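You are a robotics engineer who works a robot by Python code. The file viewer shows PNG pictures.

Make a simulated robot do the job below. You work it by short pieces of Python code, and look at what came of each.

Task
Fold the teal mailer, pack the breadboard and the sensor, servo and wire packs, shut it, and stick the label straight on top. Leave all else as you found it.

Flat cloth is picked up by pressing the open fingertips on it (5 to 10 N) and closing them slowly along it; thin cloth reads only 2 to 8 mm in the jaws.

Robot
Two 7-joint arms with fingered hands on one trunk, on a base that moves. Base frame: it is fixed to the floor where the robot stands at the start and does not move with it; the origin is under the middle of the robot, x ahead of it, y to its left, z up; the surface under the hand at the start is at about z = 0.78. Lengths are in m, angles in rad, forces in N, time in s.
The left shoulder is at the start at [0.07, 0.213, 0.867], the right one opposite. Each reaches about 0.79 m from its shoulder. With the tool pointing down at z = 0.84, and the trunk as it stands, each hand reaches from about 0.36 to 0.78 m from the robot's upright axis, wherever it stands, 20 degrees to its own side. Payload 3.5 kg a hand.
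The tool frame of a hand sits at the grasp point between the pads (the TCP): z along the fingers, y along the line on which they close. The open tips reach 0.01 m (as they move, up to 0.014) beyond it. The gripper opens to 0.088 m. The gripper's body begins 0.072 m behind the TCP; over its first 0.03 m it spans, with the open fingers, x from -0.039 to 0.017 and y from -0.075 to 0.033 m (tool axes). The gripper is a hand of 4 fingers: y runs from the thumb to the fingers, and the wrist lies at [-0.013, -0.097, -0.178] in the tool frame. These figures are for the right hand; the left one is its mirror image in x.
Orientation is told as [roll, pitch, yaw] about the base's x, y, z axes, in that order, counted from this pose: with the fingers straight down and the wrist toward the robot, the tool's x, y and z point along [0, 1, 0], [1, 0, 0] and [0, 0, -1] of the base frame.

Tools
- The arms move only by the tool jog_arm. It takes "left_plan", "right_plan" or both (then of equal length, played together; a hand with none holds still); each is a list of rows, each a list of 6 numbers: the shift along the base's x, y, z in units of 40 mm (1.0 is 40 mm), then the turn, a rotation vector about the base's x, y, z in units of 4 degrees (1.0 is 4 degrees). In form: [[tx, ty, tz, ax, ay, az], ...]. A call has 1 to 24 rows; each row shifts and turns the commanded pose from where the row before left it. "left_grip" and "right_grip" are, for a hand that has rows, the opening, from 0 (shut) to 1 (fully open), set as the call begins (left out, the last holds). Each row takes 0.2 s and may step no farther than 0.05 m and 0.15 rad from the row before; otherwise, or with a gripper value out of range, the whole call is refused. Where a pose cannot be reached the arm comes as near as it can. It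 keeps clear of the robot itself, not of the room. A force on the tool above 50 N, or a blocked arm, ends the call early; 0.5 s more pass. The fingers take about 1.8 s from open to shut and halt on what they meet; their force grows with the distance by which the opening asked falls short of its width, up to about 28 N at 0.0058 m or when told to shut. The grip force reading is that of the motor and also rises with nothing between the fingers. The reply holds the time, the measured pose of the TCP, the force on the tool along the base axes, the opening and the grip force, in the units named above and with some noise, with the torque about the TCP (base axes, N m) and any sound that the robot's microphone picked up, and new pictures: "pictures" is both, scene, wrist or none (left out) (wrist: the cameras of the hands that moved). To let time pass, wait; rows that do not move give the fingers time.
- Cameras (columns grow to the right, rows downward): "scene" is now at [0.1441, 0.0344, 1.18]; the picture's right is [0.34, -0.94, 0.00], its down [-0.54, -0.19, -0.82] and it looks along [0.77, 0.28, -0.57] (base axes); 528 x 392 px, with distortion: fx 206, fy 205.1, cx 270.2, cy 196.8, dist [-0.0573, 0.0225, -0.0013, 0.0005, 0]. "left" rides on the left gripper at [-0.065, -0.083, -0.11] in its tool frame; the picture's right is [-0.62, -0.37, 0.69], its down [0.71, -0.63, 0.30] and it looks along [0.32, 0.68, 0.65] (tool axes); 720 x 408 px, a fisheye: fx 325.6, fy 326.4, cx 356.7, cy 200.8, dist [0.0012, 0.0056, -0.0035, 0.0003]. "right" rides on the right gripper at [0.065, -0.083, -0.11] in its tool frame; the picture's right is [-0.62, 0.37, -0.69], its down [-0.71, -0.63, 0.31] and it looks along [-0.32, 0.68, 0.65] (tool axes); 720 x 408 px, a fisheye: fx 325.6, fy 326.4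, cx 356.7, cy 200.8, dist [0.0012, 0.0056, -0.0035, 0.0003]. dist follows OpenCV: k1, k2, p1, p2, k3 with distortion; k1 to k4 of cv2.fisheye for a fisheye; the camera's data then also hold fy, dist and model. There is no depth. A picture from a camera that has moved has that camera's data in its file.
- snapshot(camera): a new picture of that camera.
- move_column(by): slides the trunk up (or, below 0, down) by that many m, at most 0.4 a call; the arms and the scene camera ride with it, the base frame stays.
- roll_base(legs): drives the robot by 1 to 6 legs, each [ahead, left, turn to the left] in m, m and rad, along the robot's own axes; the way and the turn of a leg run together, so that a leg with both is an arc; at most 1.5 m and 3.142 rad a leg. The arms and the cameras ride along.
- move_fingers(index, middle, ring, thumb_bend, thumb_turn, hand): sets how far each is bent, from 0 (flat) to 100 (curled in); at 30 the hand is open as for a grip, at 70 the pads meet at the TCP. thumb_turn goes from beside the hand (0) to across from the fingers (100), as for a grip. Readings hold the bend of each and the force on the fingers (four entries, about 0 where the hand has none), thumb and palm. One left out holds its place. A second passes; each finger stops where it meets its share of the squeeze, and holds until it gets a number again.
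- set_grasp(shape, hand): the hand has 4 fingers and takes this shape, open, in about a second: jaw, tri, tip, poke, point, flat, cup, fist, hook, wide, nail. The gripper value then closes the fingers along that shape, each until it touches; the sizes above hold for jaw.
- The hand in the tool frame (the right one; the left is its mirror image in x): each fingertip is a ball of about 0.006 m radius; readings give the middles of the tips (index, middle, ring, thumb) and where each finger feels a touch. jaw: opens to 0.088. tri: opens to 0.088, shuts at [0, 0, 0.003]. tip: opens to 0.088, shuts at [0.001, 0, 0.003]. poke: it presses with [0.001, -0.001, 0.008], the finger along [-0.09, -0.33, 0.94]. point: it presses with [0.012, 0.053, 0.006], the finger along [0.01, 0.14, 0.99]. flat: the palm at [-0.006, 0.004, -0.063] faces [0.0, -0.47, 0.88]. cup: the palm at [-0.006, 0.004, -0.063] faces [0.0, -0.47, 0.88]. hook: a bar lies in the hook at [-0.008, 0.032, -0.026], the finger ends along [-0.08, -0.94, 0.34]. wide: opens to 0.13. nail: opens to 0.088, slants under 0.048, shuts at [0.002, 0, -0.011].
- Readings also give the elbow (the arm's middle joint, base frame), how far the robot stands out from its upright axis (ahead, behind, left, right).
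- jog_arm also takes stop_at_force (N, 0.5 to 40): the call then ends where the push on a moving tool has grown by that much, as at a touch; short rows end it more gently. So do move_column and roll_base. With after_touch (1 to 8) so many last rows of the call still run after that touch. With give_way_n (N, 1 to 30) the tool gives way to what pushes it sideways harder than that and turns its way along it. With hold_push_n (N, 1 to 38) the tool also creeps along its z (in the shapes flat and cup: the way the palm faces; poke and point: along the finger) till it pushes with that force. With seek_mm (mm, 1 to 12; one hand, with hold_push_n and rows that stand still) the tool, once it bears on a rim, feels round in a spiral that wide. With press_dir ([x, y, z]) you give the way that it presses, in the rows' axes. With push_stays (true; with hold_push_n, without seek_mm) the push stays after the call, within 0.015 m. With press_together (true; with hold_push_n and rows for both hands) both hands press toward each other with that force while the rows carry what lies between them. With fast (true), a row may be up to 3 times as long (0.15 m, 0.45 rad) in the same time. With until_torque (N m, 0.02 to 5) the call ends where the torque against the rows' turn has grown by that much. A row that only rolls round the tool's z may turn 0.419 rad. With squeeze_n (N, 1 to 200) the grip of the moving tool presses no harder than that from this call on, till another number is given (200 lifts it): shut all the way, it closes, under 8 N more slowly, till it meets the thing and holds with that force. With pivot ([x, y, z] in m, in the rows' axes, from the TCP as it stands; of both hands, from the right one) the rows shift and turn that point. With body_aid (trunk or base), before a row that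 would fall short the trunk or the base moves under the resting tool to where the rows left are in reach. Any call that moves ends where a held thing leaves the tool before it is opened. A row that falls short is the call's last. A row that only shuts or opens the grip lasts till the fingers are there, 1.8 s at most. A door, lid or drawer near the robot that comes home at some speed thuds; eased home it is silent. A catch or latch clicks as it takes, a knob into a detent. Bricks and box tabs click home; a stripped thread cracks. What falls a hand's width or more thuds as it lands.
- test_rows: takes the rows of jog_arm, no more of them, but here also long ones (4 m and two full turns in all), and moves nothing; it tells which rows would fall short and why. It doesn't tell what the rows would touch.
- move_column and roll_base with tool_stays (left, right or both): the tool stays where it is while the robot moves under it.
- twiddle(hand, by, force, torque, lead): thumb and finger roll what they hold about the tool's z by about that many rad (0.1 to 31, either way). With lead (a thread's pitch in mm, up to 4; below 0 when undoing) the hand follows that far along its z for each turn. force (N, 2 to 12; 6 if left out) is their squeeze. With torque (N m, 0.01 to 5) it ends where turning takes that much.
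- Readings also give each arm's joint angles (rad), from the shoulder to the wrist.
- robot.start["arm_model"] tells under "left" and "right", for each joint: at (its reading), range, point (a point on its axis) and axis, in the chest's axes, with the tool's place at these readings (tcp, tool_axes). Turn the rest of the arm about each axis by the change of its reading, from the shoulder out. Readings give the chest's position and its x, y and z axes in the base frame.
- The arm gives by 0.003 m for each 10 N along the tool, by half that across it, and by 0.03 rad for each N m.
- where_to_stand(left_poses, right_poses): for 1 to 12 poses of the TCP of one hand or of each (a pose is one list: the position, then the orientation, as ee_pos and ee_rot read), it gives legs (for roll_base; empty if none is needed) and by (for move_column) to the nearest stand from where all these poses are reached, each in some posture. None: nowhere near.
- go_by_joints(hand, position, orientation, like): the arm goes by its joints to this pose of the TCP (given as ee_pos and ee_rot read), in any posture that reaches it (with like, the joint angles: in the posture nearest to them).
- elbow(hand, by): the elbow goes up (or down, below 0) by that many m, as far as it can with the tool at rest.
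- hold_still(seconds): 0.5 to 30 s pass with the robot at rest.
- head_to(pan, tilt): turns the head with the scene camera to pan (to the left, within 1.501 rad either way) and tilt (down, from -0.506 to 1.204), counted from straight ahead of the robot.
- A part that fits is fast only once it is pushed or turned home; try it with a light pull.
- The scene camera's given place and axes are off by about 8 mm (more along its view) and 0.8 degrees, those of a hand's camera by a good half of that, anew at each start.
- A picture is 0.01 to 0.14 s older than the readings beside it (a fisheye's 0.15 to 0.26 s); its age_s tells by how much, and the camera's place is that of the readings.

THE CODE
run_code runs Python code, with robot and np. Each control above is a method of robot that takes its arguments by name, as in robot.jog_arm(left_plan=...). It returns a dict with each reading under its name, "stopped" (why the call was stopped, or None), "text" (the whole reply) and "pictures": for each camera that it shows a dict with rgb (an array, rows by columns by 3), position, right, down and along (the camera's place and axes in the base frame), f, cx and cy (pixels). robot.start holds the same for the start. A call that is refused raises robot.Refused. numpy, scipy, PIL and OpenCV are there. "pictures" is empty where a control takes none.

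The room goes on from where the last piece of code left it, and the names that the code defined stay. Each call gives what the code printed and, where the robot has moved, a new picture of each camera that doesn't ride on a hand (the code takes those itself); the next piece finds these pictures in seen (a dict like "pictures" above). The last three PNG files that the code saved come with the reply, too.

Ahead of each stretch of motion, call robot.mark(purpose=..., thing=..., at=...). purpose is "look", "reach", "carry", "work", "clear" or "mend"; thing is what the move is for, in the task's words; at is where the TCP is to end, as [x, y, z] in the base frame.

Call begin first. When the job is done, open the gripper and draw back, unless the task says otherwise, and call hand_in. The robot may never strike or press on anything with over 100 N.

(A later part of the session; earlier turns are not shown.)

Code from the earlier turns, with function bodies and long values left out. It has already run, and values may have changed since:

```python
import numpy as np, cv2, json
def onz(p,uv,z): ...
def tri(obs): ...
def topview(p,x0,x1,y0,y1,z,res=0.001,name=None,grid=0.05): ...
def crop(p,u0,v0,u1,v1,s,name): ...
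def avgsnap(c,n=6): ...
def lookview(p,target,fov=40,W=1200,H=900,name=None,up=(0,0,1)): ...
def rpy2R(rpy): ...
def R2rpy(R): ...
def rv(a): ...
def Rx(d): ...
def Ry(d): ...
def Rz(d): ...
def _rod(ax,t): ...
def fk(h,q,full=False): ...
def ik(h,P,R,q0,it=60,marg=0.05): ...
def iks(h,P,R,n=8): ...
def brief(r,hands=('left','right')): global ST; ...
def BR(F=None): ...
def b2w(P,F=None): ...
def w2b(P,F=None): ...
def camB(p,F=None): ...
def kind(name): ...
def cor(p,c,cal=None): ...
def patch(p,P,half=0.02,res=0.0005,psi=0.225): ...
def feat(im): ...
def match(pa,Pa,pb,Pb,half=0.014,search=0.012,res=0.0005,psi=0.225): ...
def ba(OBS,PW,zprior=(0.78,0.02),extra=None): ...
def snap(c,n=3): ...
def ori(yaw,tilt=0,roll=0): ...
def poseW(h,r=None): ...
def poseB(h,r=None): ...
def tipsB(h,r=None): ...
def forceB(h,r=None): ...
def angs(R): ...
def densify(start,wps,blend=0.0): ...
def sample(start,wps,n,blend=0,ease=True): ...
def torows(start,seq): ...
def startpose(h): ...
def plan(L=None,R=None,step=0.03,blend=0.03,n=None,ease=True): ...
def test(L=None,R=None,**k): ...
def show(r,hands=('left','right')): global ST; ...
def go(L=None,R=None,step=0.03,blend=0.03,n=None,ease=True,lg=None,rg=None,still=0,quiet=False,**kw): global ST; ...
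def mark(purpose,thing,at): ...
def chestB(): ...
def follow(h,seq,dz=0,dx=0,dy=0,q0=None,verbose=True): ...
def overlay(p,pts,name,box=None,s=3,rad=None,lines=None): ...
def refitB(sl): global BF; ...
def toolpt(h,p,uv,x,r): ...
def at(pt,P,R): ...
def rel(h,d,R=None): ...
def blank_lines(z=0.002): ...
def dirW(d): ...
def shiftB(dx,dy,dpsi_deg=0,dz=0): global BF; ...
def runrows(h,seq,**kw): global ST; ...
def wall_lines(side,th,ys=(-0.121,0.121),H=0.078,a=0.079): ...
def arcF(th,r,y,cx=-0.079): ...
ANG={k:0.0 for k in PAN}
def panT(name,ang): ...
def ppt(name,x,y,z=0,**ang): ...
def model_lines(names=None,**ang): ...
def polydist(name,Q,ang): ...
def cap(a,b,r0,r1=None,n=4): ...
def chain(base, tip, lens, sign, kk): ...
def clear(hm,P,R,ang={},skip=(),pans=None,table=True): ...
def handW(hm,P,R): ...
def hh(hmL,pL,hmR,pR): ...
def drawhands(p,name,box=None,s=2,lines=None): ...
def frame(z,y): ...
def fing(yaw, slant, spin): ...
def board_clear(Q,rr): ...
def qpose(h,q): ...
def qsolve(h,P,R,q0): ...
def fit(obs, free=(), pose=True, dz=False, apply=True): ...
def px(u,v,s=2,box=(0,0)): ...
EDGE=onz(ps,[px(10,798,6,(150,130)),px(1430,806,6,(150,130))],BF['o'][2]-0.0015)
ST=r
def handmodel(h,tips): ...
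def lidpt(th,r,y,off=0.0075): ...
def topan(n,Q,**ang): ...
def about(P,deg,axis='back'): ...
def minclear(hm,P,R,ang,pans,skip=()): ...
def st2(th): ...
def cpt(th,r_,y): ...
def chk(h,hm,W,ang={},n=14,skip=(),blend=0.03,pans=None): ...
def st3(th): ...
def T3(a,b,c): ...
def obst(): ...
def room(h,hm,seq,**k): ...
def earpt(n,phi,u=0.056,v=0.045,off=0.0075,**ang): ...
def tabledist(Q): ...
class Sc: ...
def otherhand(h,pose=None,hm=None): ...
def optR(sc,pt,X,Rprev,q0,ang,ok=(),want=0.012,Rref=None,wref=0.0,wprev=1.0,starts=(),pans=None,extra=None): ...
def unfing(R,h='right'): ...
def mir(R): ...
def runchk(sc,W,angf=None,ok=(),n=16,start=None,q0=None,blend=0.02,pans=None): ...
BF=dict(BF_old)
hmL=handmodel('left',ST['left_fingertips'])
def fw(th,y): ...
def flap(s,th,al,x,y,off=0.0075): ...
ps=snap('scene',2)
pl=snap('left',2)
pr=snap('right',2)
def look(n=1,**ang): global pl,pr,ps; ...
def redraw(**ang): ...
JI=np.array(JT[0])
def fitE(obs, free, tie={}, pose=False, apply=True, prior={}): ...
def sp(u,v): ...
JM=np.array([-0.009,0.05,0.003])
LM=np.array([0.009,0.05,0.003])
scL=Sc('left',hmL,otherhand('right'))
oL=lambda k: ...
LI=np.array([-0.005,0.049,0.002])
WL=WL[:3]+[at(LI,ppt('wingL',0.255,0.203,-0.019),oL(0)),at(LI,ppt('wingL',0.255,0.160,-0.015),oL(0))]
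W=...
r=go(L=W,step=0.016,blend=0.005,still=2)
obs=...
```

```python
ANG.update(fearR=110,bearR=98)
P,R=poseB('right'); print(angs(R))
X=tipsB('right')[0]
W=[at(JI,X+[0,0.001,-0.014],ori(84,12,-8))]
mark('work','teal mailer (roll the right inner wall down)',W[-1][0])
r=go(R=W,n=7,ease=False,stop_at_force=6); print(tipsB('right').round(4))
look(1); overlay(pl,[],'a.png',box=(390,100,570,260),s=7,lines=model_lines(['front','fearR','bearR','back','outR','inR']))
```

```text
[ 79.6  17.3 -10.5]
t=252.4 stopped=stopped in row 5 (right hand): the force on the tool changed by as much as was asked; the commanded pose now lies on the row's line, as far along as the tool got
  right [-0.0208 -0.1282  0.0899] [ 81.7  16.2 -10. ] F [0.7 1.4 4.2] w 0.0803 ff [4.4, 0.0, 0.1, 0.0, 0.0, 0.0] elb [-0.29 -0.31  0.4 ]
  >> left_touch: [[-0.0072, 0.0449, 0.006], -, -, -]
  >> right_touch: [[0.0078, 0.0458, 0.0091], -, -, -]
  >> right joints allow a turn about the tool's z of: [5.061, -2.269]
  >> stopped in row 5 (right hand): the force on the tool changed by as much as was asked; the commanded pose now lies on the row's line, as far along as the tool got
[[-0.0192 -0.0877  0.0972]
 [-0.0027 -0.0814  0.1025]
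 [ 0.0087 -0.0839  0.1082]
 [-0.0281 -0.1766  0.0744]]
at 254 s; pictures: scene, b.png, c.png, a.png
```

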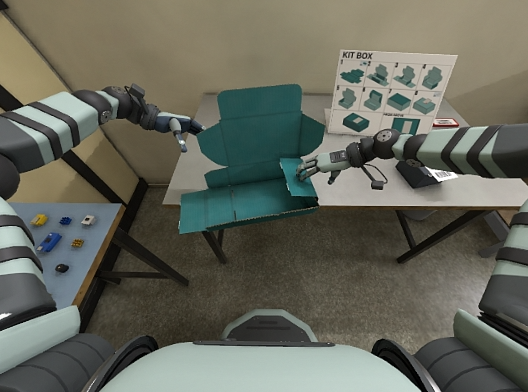

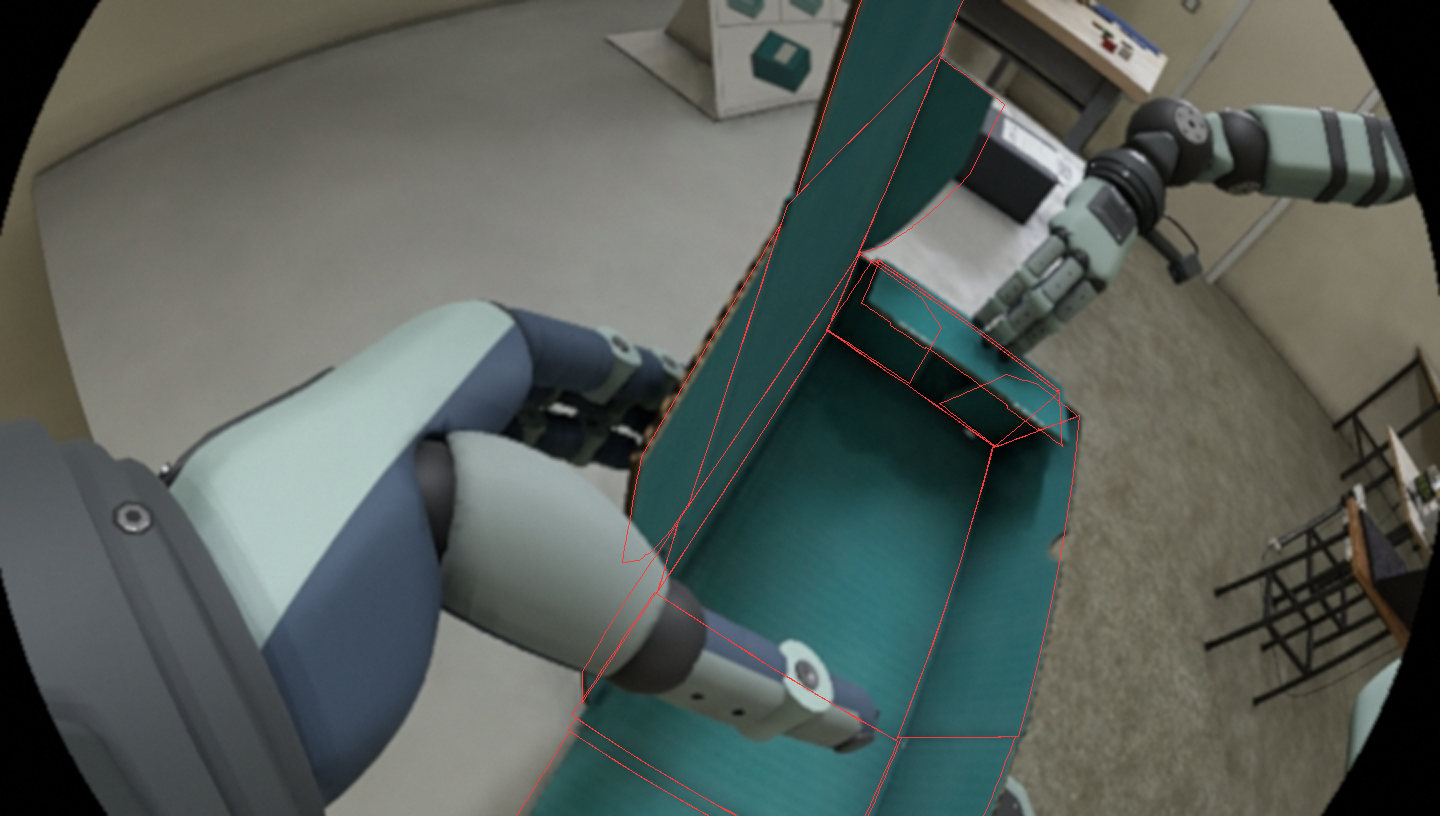

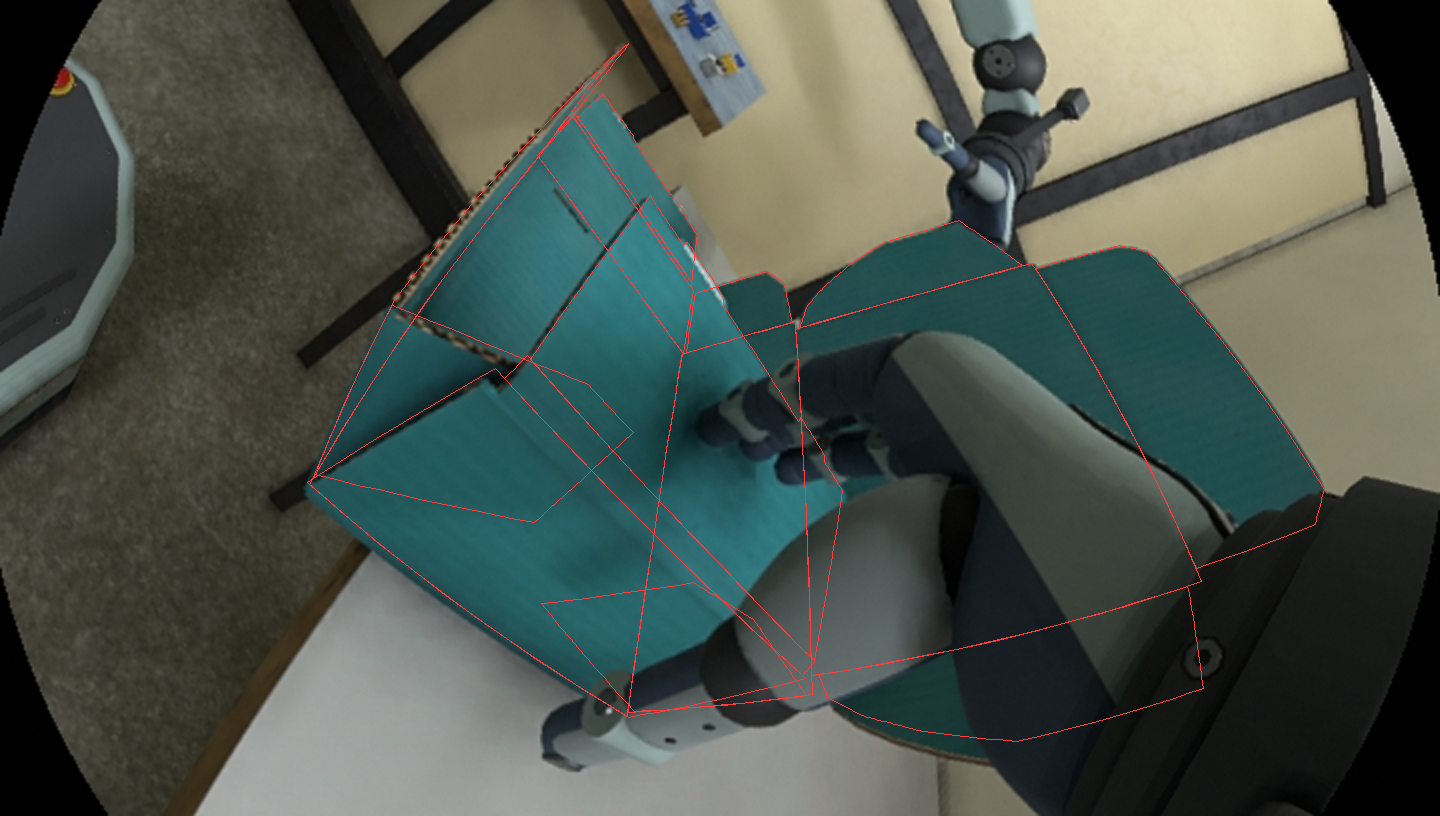

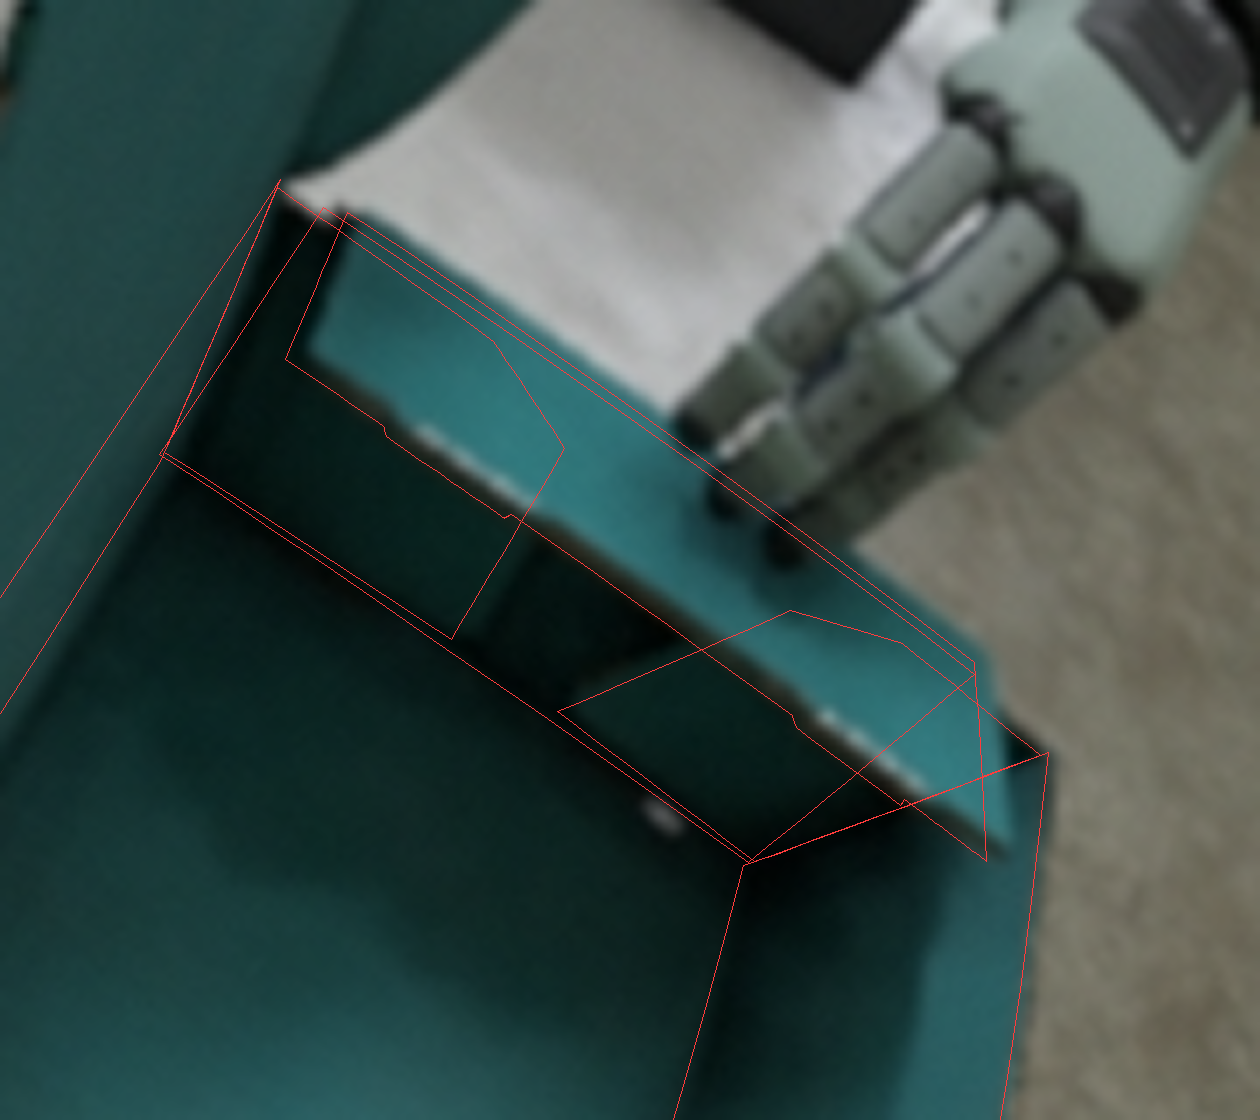

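```python
ANG.update(outR=92,brR=40,inR=39)
scL=Sc('left',hmL,otherhand('right')); qL=np.array(ST['left_joint angles'])
def fwp(th,y,r=0.064,off=0.0075): return ppt('front',-0.079-r,y,-off,front=th)
for st in (mir(fing(50,25,175)),mir(fing(60,45,175)),mir(fing(70,50,130))):
    Rp=st; q=qL
    for th in (62,90):
        Rp,q,info=optR(scL,LI,fwp(th,-0.045),Rp,q,dict(front=max(th,70),fearR=95),ok=[('midtip','front'),('idxtip','front')],want=0.009,wprev=0.5); print(th,angs(Rp),unfing(Rp,'left'),info,q.round(2))
print(angs(poseB('left')[1]),unfing(poseB('left')[1],'left'))
```

```text
62 [-100.6   51.2   44.1] [ 54.  20. 208.] (np.float64(3.5), np.float64(0.0), 0.23, 7, [(-0.9, 'front', 'mid'), (21.3, 'base', 'thumbtip')]) [ 1.2   0.57  0.76  2.04 -1.16  0.18 -2.77]
90 [-98.2  58.7  49.3] [ 48.  12. 204.] (np.float64(4.4), np.float64(0.0001), 0.16, 5, [(-2.5, 'front', 'mid'), (6.7, 'base', 'thumbtip')]) [ 1.07  0.51  0.85  1.91 -1.3   0.14 -2.77]
62 [-76.4  19.6 -19.7] [113.  56. 145.] (np.float64(4.9), np.float64(0.0), 0.47, 4, [(-3.2, 'front', 'mid'), (14.7, 'inR', 'ring')]) [ 1.91  0.57  0.73  2.04 -0.17 -0.08 -1.26]
90 [-70.3  31.9  -8. ] [ 82.  49. 170.] (np.float64(2.4), np.float64(0.0), 0.37, 4, [(0.1, 'front', 'idx'), (8.4, 'inR', 'mid')]) [ 1.78  0.65  0.73  2.15 -0.38  0.26 -1.58]
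62 [-64.3   5.3 -19.5] [120.  66. 124.] (np.float64(5.7), np.float64(0.0001), 0.36, 4, [(-3.5, 'front', 'mid'), (15.9, 'inR', 'ring')]) [ 2.1   0.45  0.76  2.15  0.09  0.1  -0.83]
90 [-64.1  27.9  -9.7] [ 80.  53. 166.] (np.float64(2.7), np.float64(0.0), 0.3, 4, [(-0.1, 'front', 'mid'), (8.3, 'inR', 'mid')]) [ 1.85  0.61  0.71  2.21 -0.32  0.41 -1.44]
[-42.8 -17.9 -61.1] [134.  30.  74.]
at 254 s; pictures: none, as the robot has not moved
```

```python
LRg=np.array([0.0238,0.0496,-0.0004]); RL0=poseB('left')[1]
print(topan('wingL',tipsB('left')[0]))
WL=[at(LI,ppt('wingL',0.256,0.143,-0.008,back=77),ori(-43,-14,-57)),at(LI,ppt('wingL',0.256,0.150,-0.009,back=72),ori(-44,-11,-54)),at(LI,ppt('wingL',0.25,0.20,-0.006,back=72),ori(-47,-8,-48)),
    at(LI,[0.085,0.205,0.155],ori(-55,-3,-36)),at(LI,[-0.03,0.12,0.135],ori(-70,4,-16)),at(LRg,[-0.122,0.0,0.105],ori(-78,8,-3)),at(LRg,[-0.128,-0.028,0.058],ori(-80,10,0))]
runchk(scL,WL,dict(back=75),n=26,ok=[('idxtip','wingL')])
q=qL
for P,R in sample(startpose('left'),WL,20): q,e,mg,D=scL.ev(P,R,q,{})
for x,th in ((-0.116,70),(-0.088,90)):
    P,R=at(LRg,[x,-0.028,0.058],ori(-80,10,0)); q,e,mg,D=scL.ev(P,R,q,dict(front=th,fearR=95)); print(e,mg.min(),scL.worst(D,4))
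test(L=WL)
```

```text
[ 0.259   0.1422 -0.0098]
left worst (-6.6, 'wingL', 'midtip') | clr [-6.6, -0.7, 8.9, 16.6, 15.8, 18.7, 18.9, 17.0, 22.2, 25.0, 22.4, 34.6, 58.0, 82.3, 72.0, 53.4, 39.9, 32.8, 31.6, 29.2, 27.9, 26.4, 18.5, 13.0, 12.4, 12.0] | jm 0.13 err 0.0
1.148469227123172e-06 0.20228119459650173 [(-0.3, 'front', 'ring'), (36.0, 'inR', 'ring'), (62.5, 'base', 'ringtip'), (65.5, 'fearL', 'thumb')]
9.91391756021617e-06 0.29308082486399023 [(-1.7, 'front', 'ring'), (13.6, 'inR', 'ring'), (52.5, 'base', 'ringtip'), (63.1, 'fearL', 'thumb')]
19 rows: every row is in reach
left fingertips at the last pose, as now bent (base frame): [[0.311, 0.503, 0.839], [0.323, 0.511, 0.838], [0.334, 0.519, 0.841], [0.26, 0.588, 0.822]]
at 256 s; pictures: scene
```

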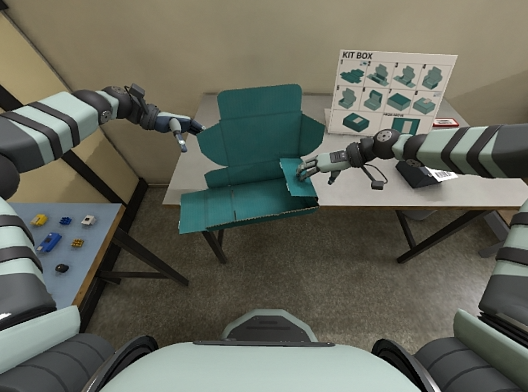

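```python
mark('reach','teal mailer (outside of the front wall)',WL[-1][0])
r=go(L=WL,step=0.028,blend=0.02); show(r,['right'])
look(1,back=75)
```

```text
t=261.2 stopped=None
  left [-0.1623  0.014   0.0503] [-79.8  10.1   0.1] F [-0.6  0.2 -0.2] w 0.0814 ff [0.0, 0.0, 0.0, 0.1, 0.1, 0.0] elb [-0.15  0.32  0.44]
  >> right_touch: [[0.0082, 0.0446, 0.0094], -, -, -]
  >> left joints allow a turn about the tool's z of: [2.094, -0.524]
t=261.2 stopped=None
  right [-0.0194 -0.1299  0.0894] [ 81.8  16.1 -10. ] F [0.2 0.5 4.2] w 0.0808 ff [3.7, 0.0, 0.0, 0.0, 0.0, 0.1] elb [-0.29 -0.3   0.4 ]
  >> right_touch: [[0.0082, 0.0446, 0.0094], -, -, -]
  >> left joints allow a turn about the tool's z of: [2.094, -0.524]
at 263 s; pictures: scene, a.png, b.png, c.png
```

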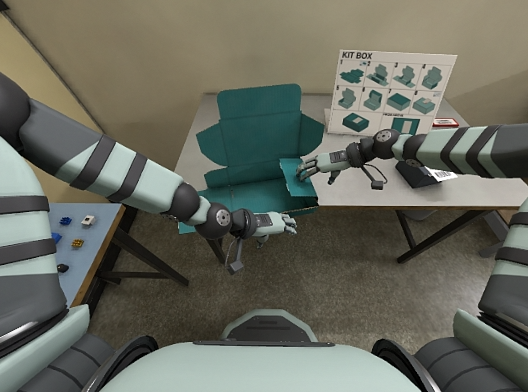

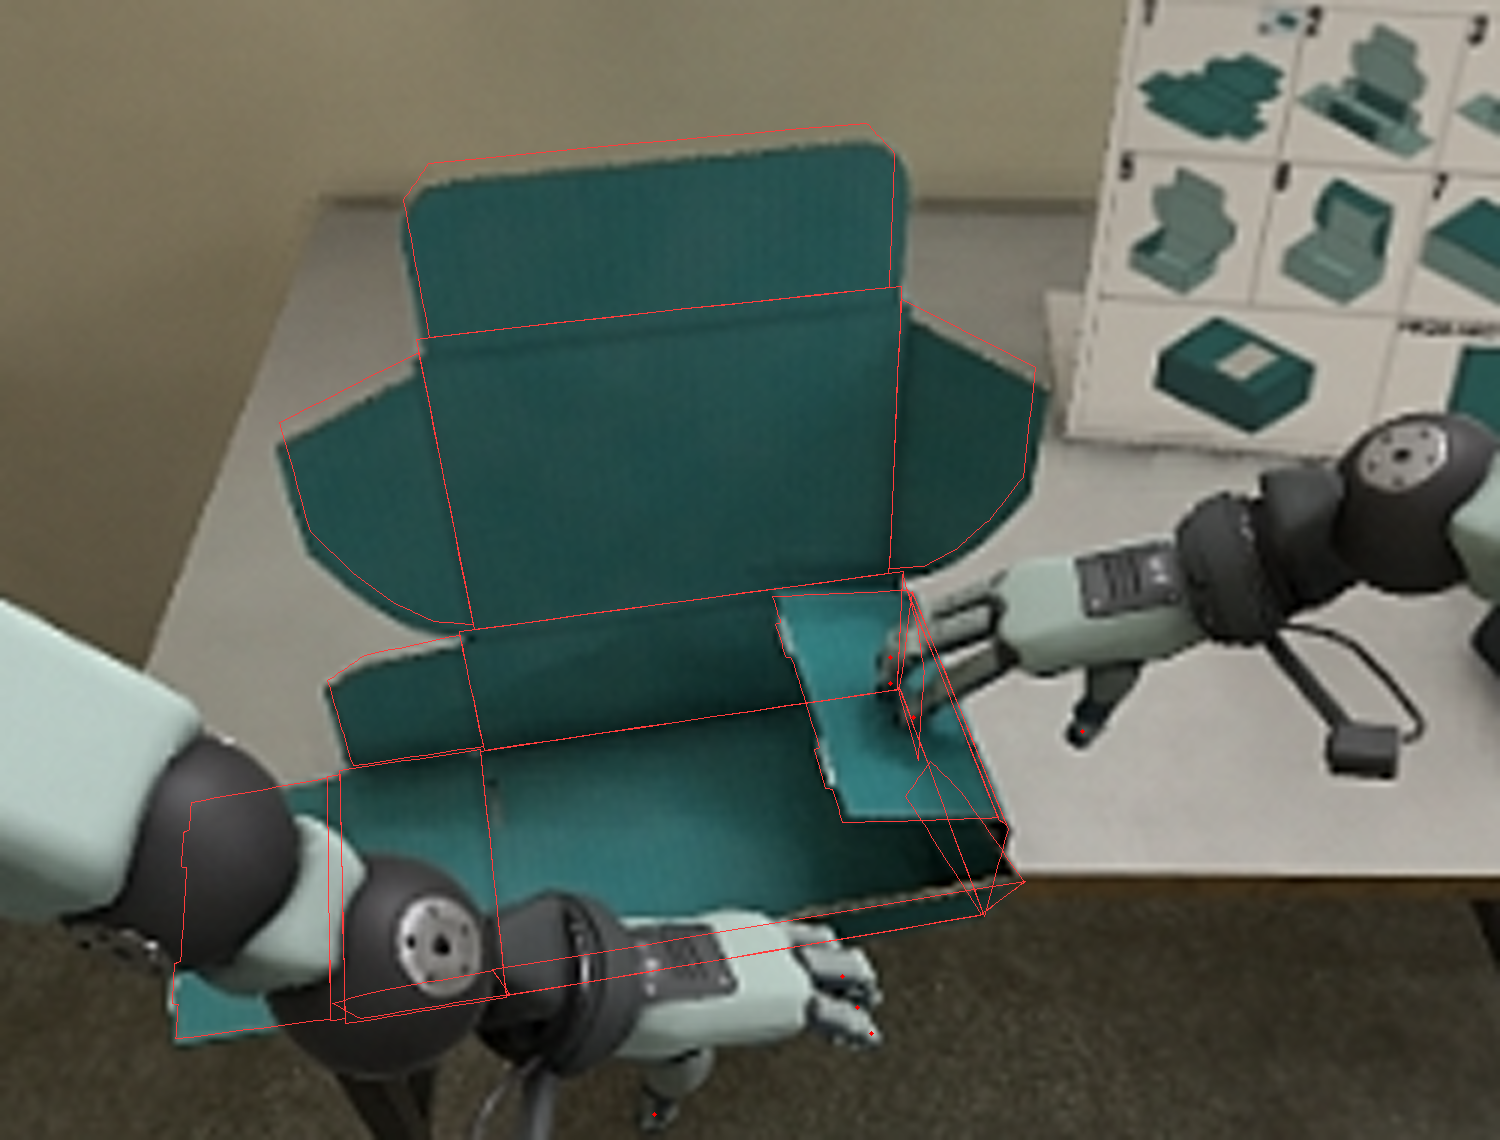

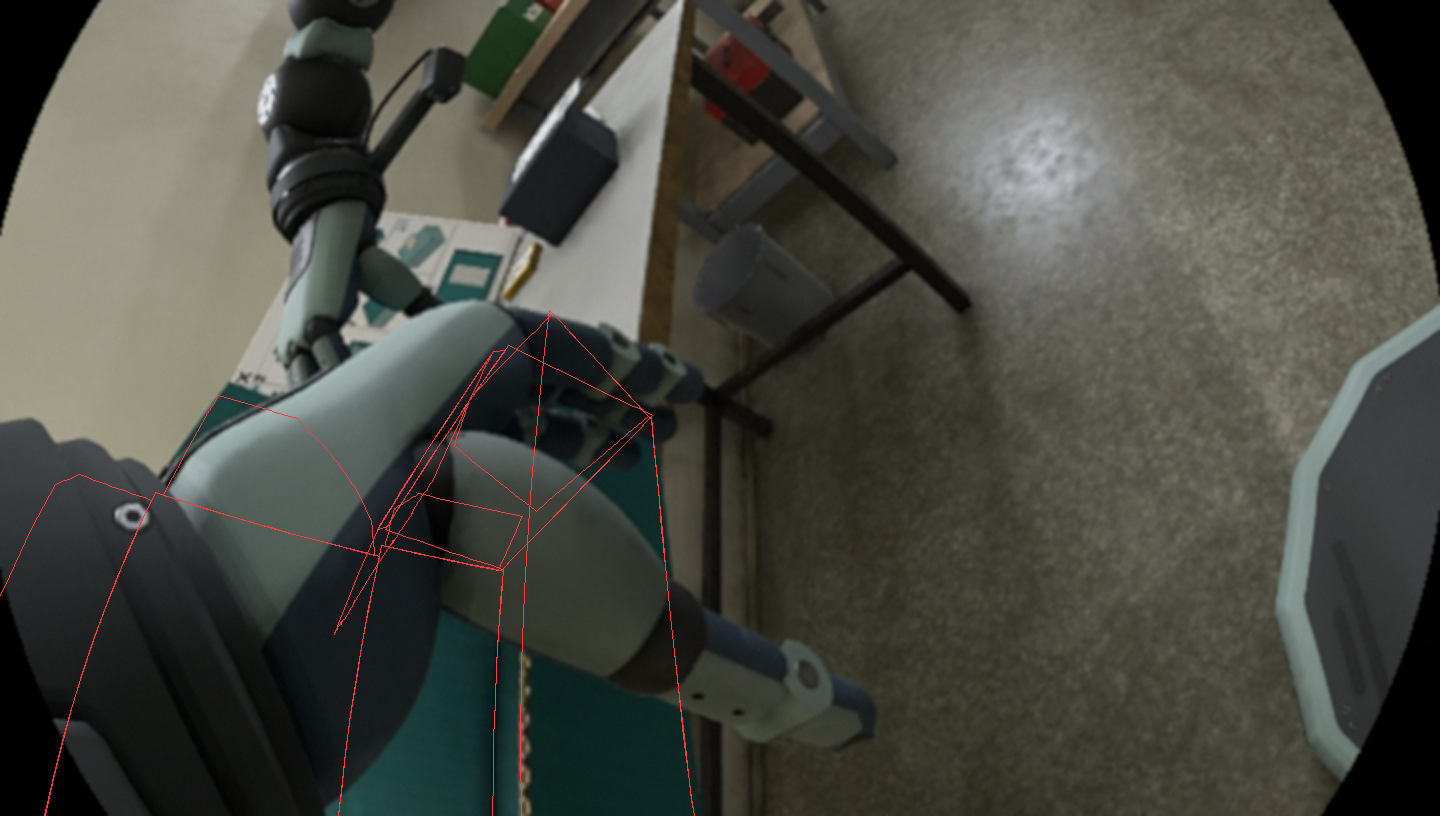

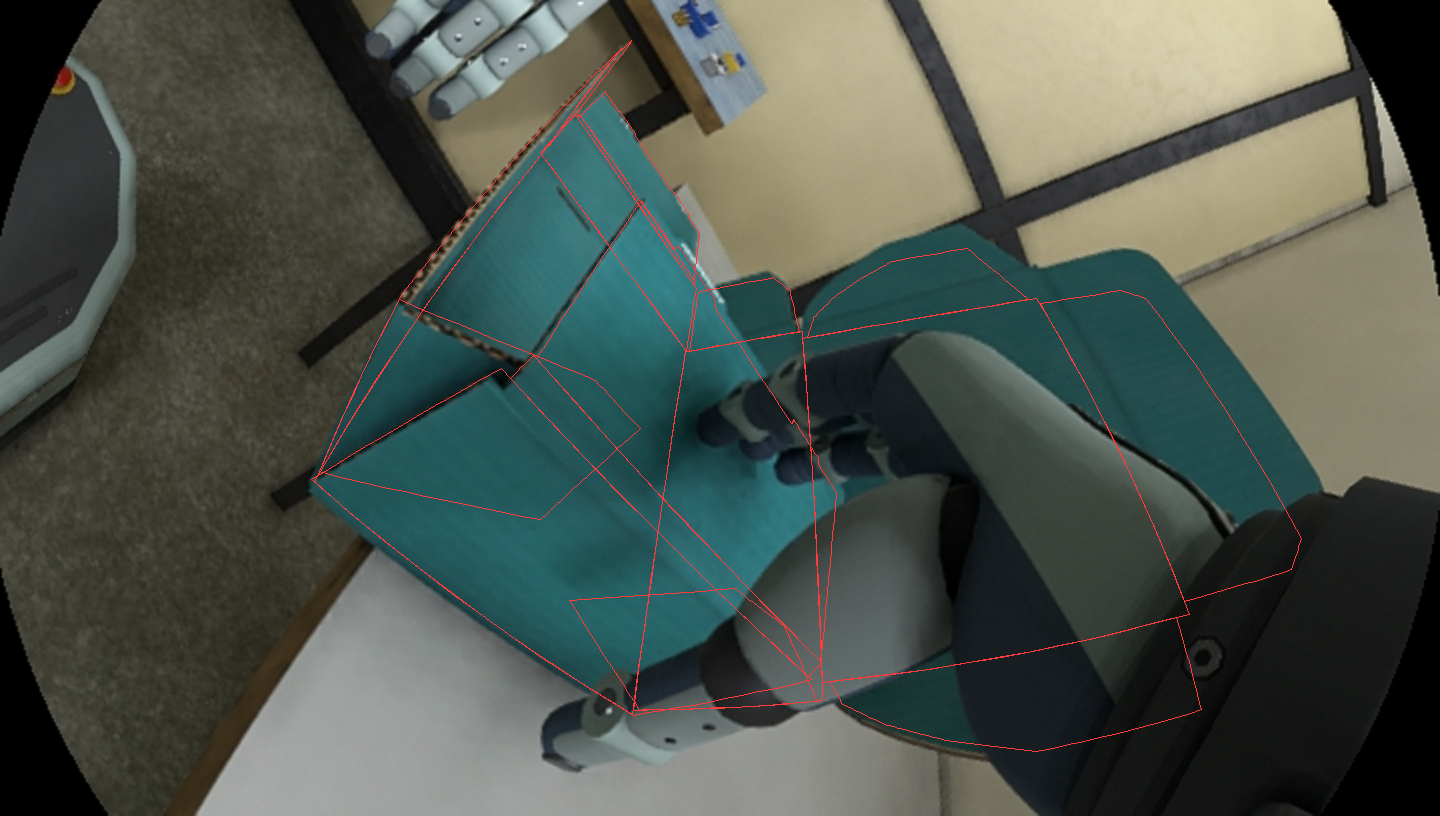

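```python
ANG.update(back=81)
W=[at(LRg,[-0.089,-0.028,0.060],ori(-80,10,0))]
mark('work','teal mailer (hold the front wall upright)',W[-1][0])
r=go(L=W,n=6,stop_at_force=6); show(r,['right']); print(tipsB('left').round(3),tipsB('right').round(3))
look(1,front=88,fearR=96)
```

```text
t=265.3 stopped=None
  left [-0.1241  0.0145  0.0514] [-79.9  10.3   0.3] F [-1.9  0.2  0.3] w 0.0814 ff [0.0, 0.0, 0.9, 0.0, 0.1, 0.0] elb [-0.15  0.33  0.44]
  >> left_touch: [-, -, [0.0291, 0.0523, -0.0155], -]
  >> right_touch: [[0.0071, 0.0441, 0.009], -, -, -]
  >> left joints allow a turn about the tool's z of: [2.094, -1.047]
t=265.3 stopped=None
  right [-0.0196 -0.1298  0.0889] [ 81.8  16.  -10. ] F [-0.9 -0.   3.3] w 0.0805 ff [3.0, 0.0, 0.0, 0.0, 0.0, 0.0] elb [-0.29 -0.31  0.4 ]
  >> left_touch: [-, -, [0.0291, 0.0523, -0.0155], -]
  >> right_touch: [[0.0071, 0.0441, 0.009], -, -, -]
  >> left joints allow a turn about the tool's z of: [2.094, -1.047]
[[-0.12  -0.036  0.058]
 [-0.107 -0.033  0.058]
 [-0.092 -0.029  0.061]
 [-0.132  0.063  0.041]] [[-0.019 -0.09   0.094]
 [-0.001 -0.083  0.101]
 [ 0.01  -0.085  0.107]
 [-0.027 -0.178  0.074]]
at 267 s; pictures: scene, a.png, b.png, c.png
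```

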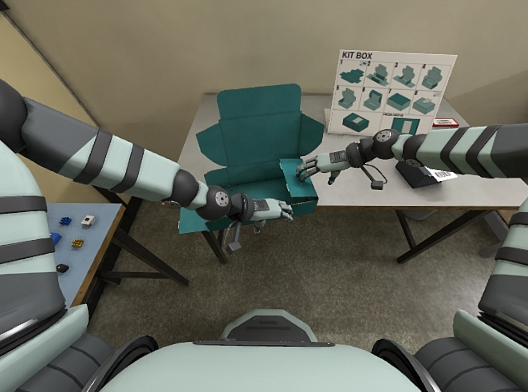

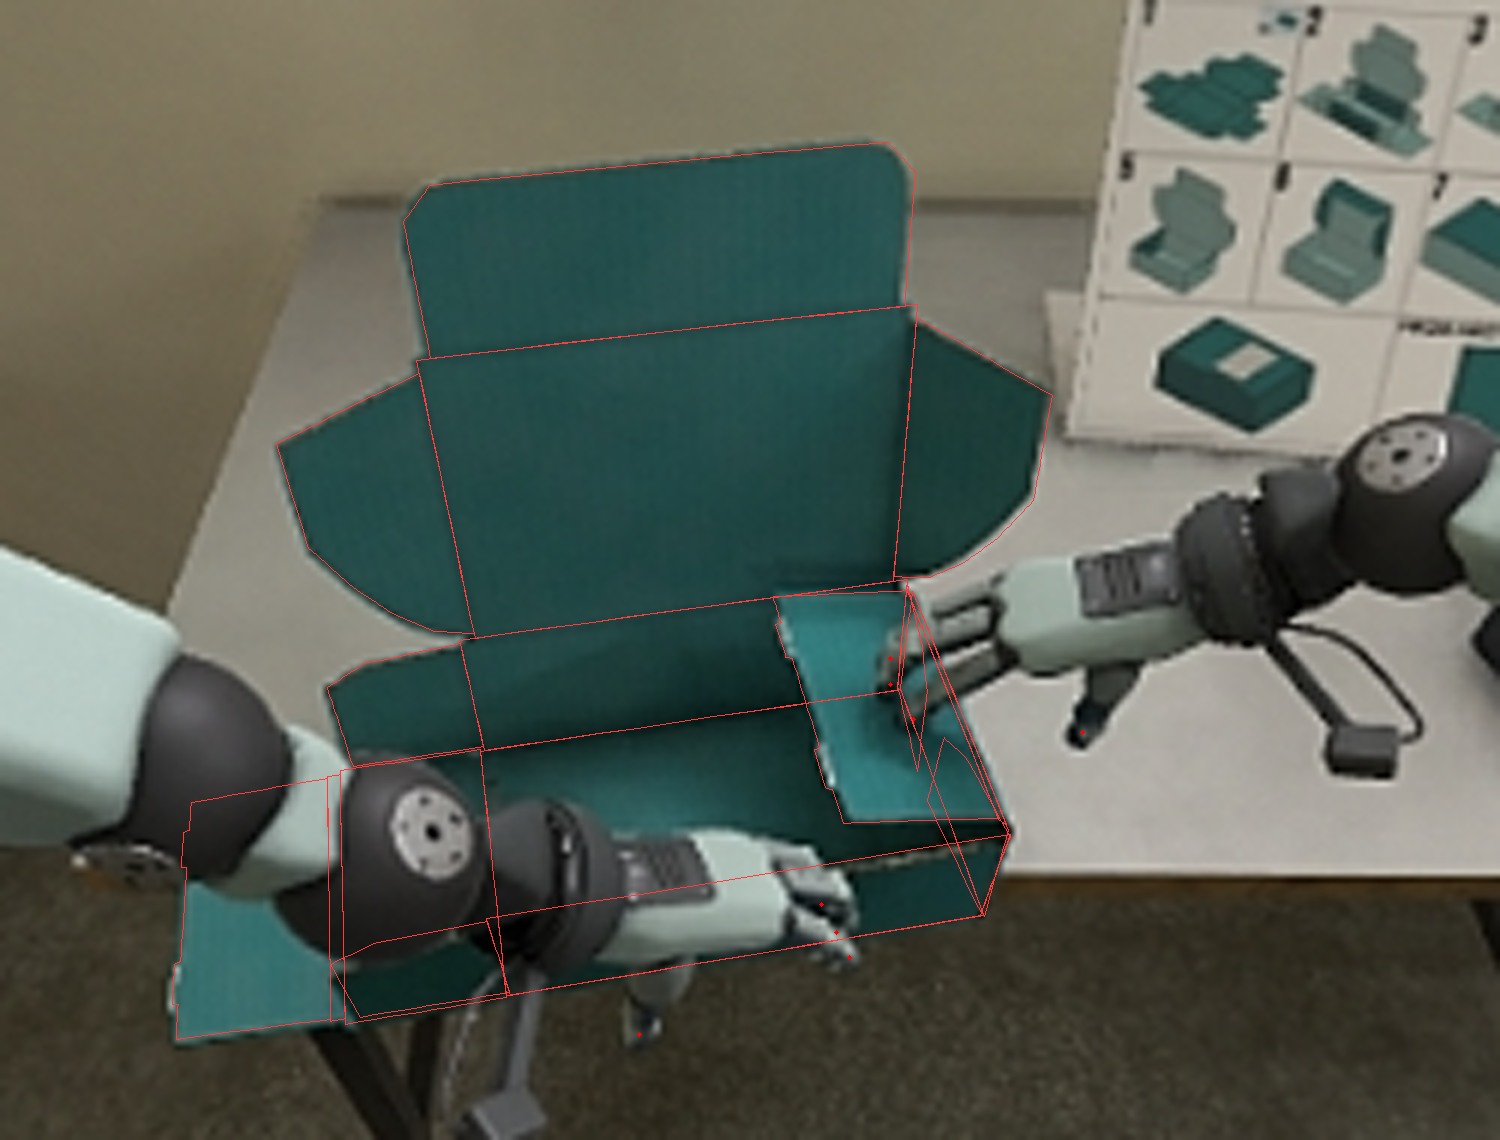

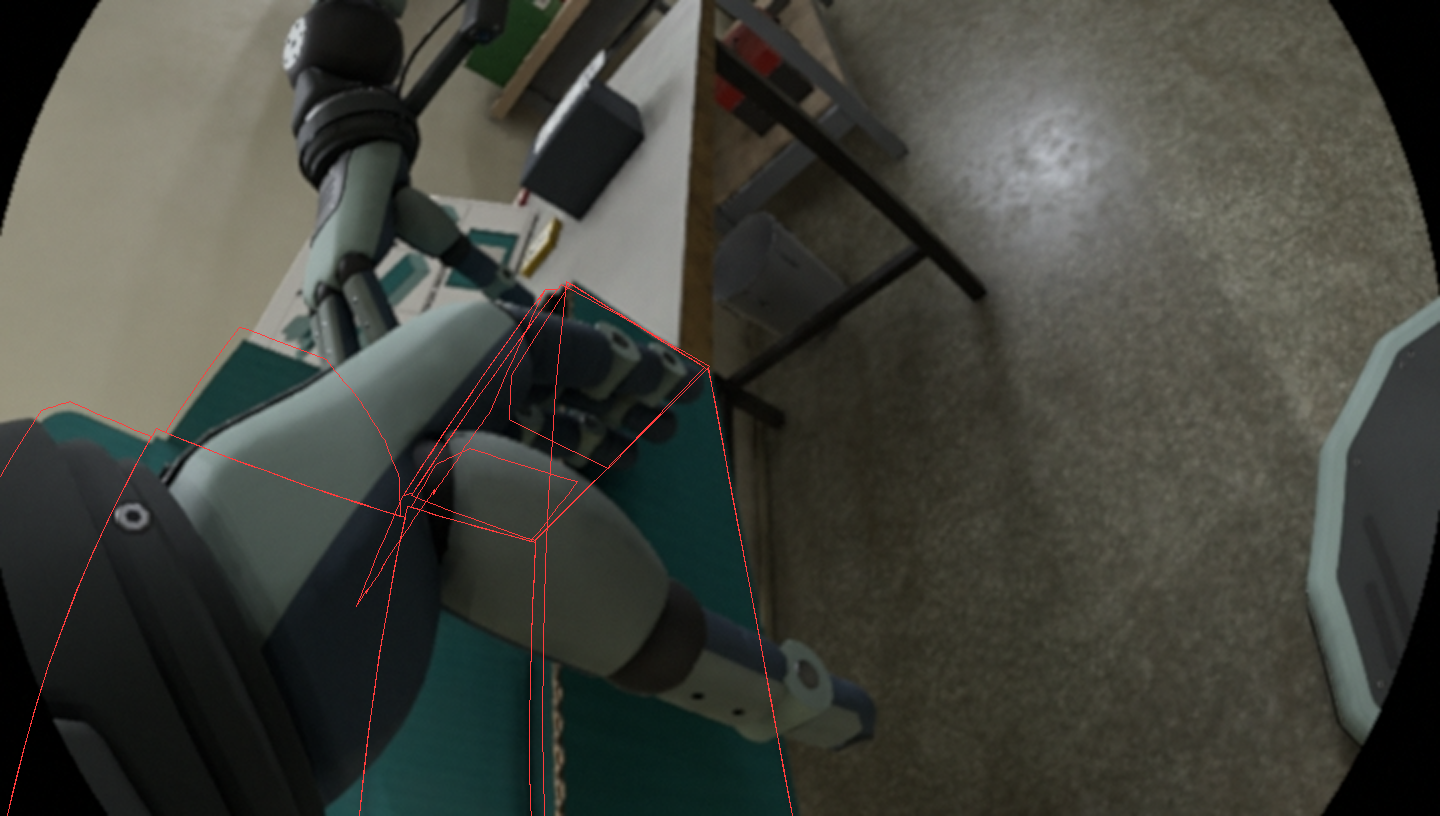

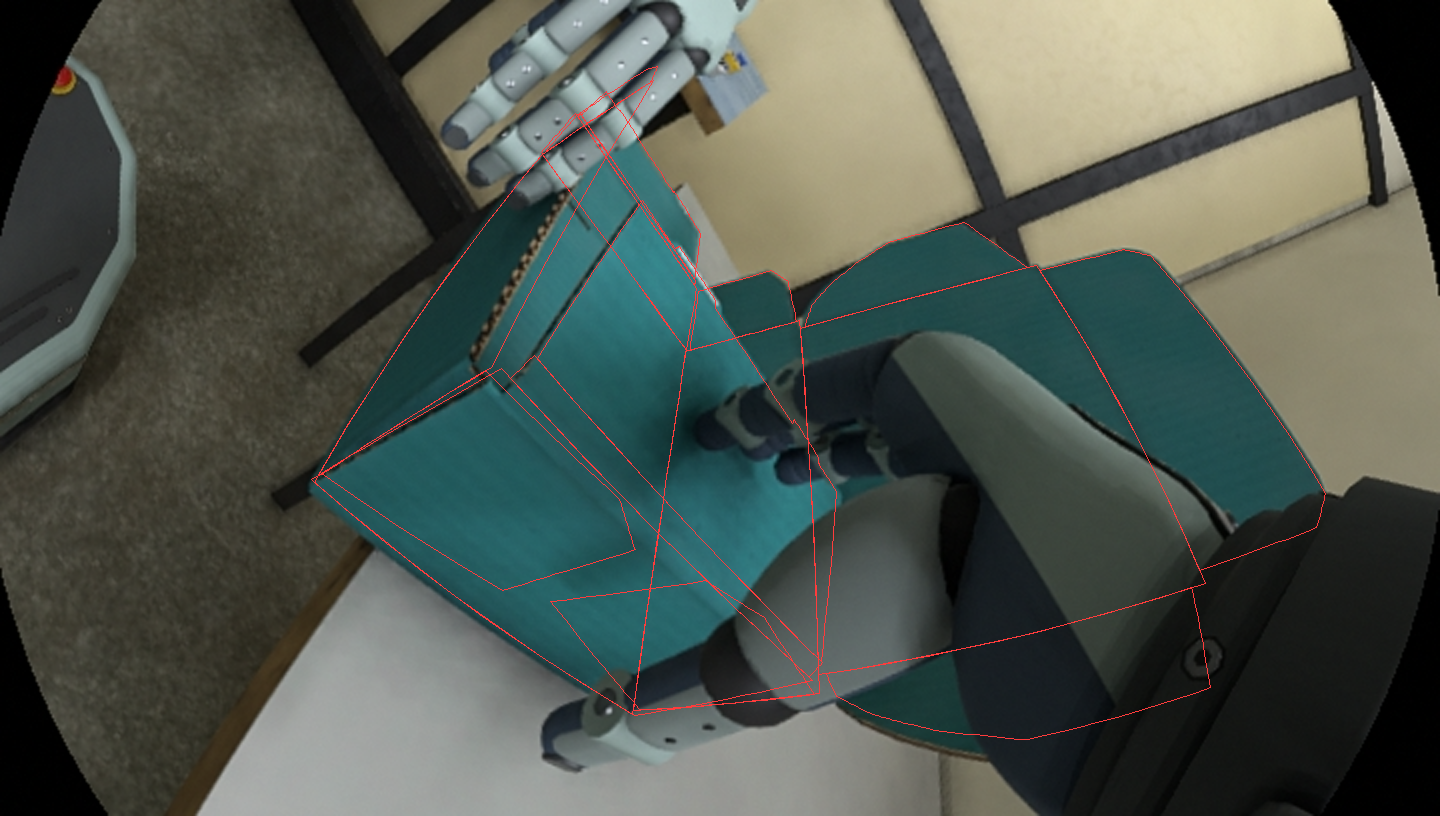

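```python
ANG.update(front=86,fearR=96)
W=[at(JM,[-0.003,-0.076,0.084],ori(86,10,-8)),at(JM,[-0.004,-0.073,0.064],ori(89,4,-6)),at(JM,[-0.004,-0.078,0.049],ori(90,0,-5))]
mark('work','teal mailer (roll the right inner wall down)',W[-1][0])
r=go(R=W,step=0.009,blend=0.004,ease=False,stop_at_force=9); print(tipsB('right').round(4))
ANG.update(outR=90,brR=66,inR=66)
look(1)
```

```text
t=270.6 stopped=stopped in row 12 (right hand): the force on the tool changed by as much as was asked; the commanded pose now lies on the row's line, as far along as the tool got
  right [-0.0138 -0.1229  0.0565] [89.9  1.8 -5.2] F [0.8 1.6 2.6] w 0.0809 ff [3.5, 0.0, 0.0, 0.0, 0.0, 0.0] elb [-0.25 -0.25  0.4 ]
  >> right_touch: [[0.0048, 0.0391, 0.0074], -, -, -]
  >> right joints allow a turn about the tool's z of: [3.665, -2.269]
  >> stopped in row 12 (right hand): the force on the tool changed by as much as was asked; the commanded pose now lies on the row's line, as far along as the tool got
[[-0.0185 -0.0818  0.0531]
 [-0.0026 -0.0723  0.0556]
 [ 0.0094 -0.0717  0.0603]
 [-0.0142 -0.1741  0.0537]]
at 272 s; pictures: scene, a.png, b.png, c.png
```

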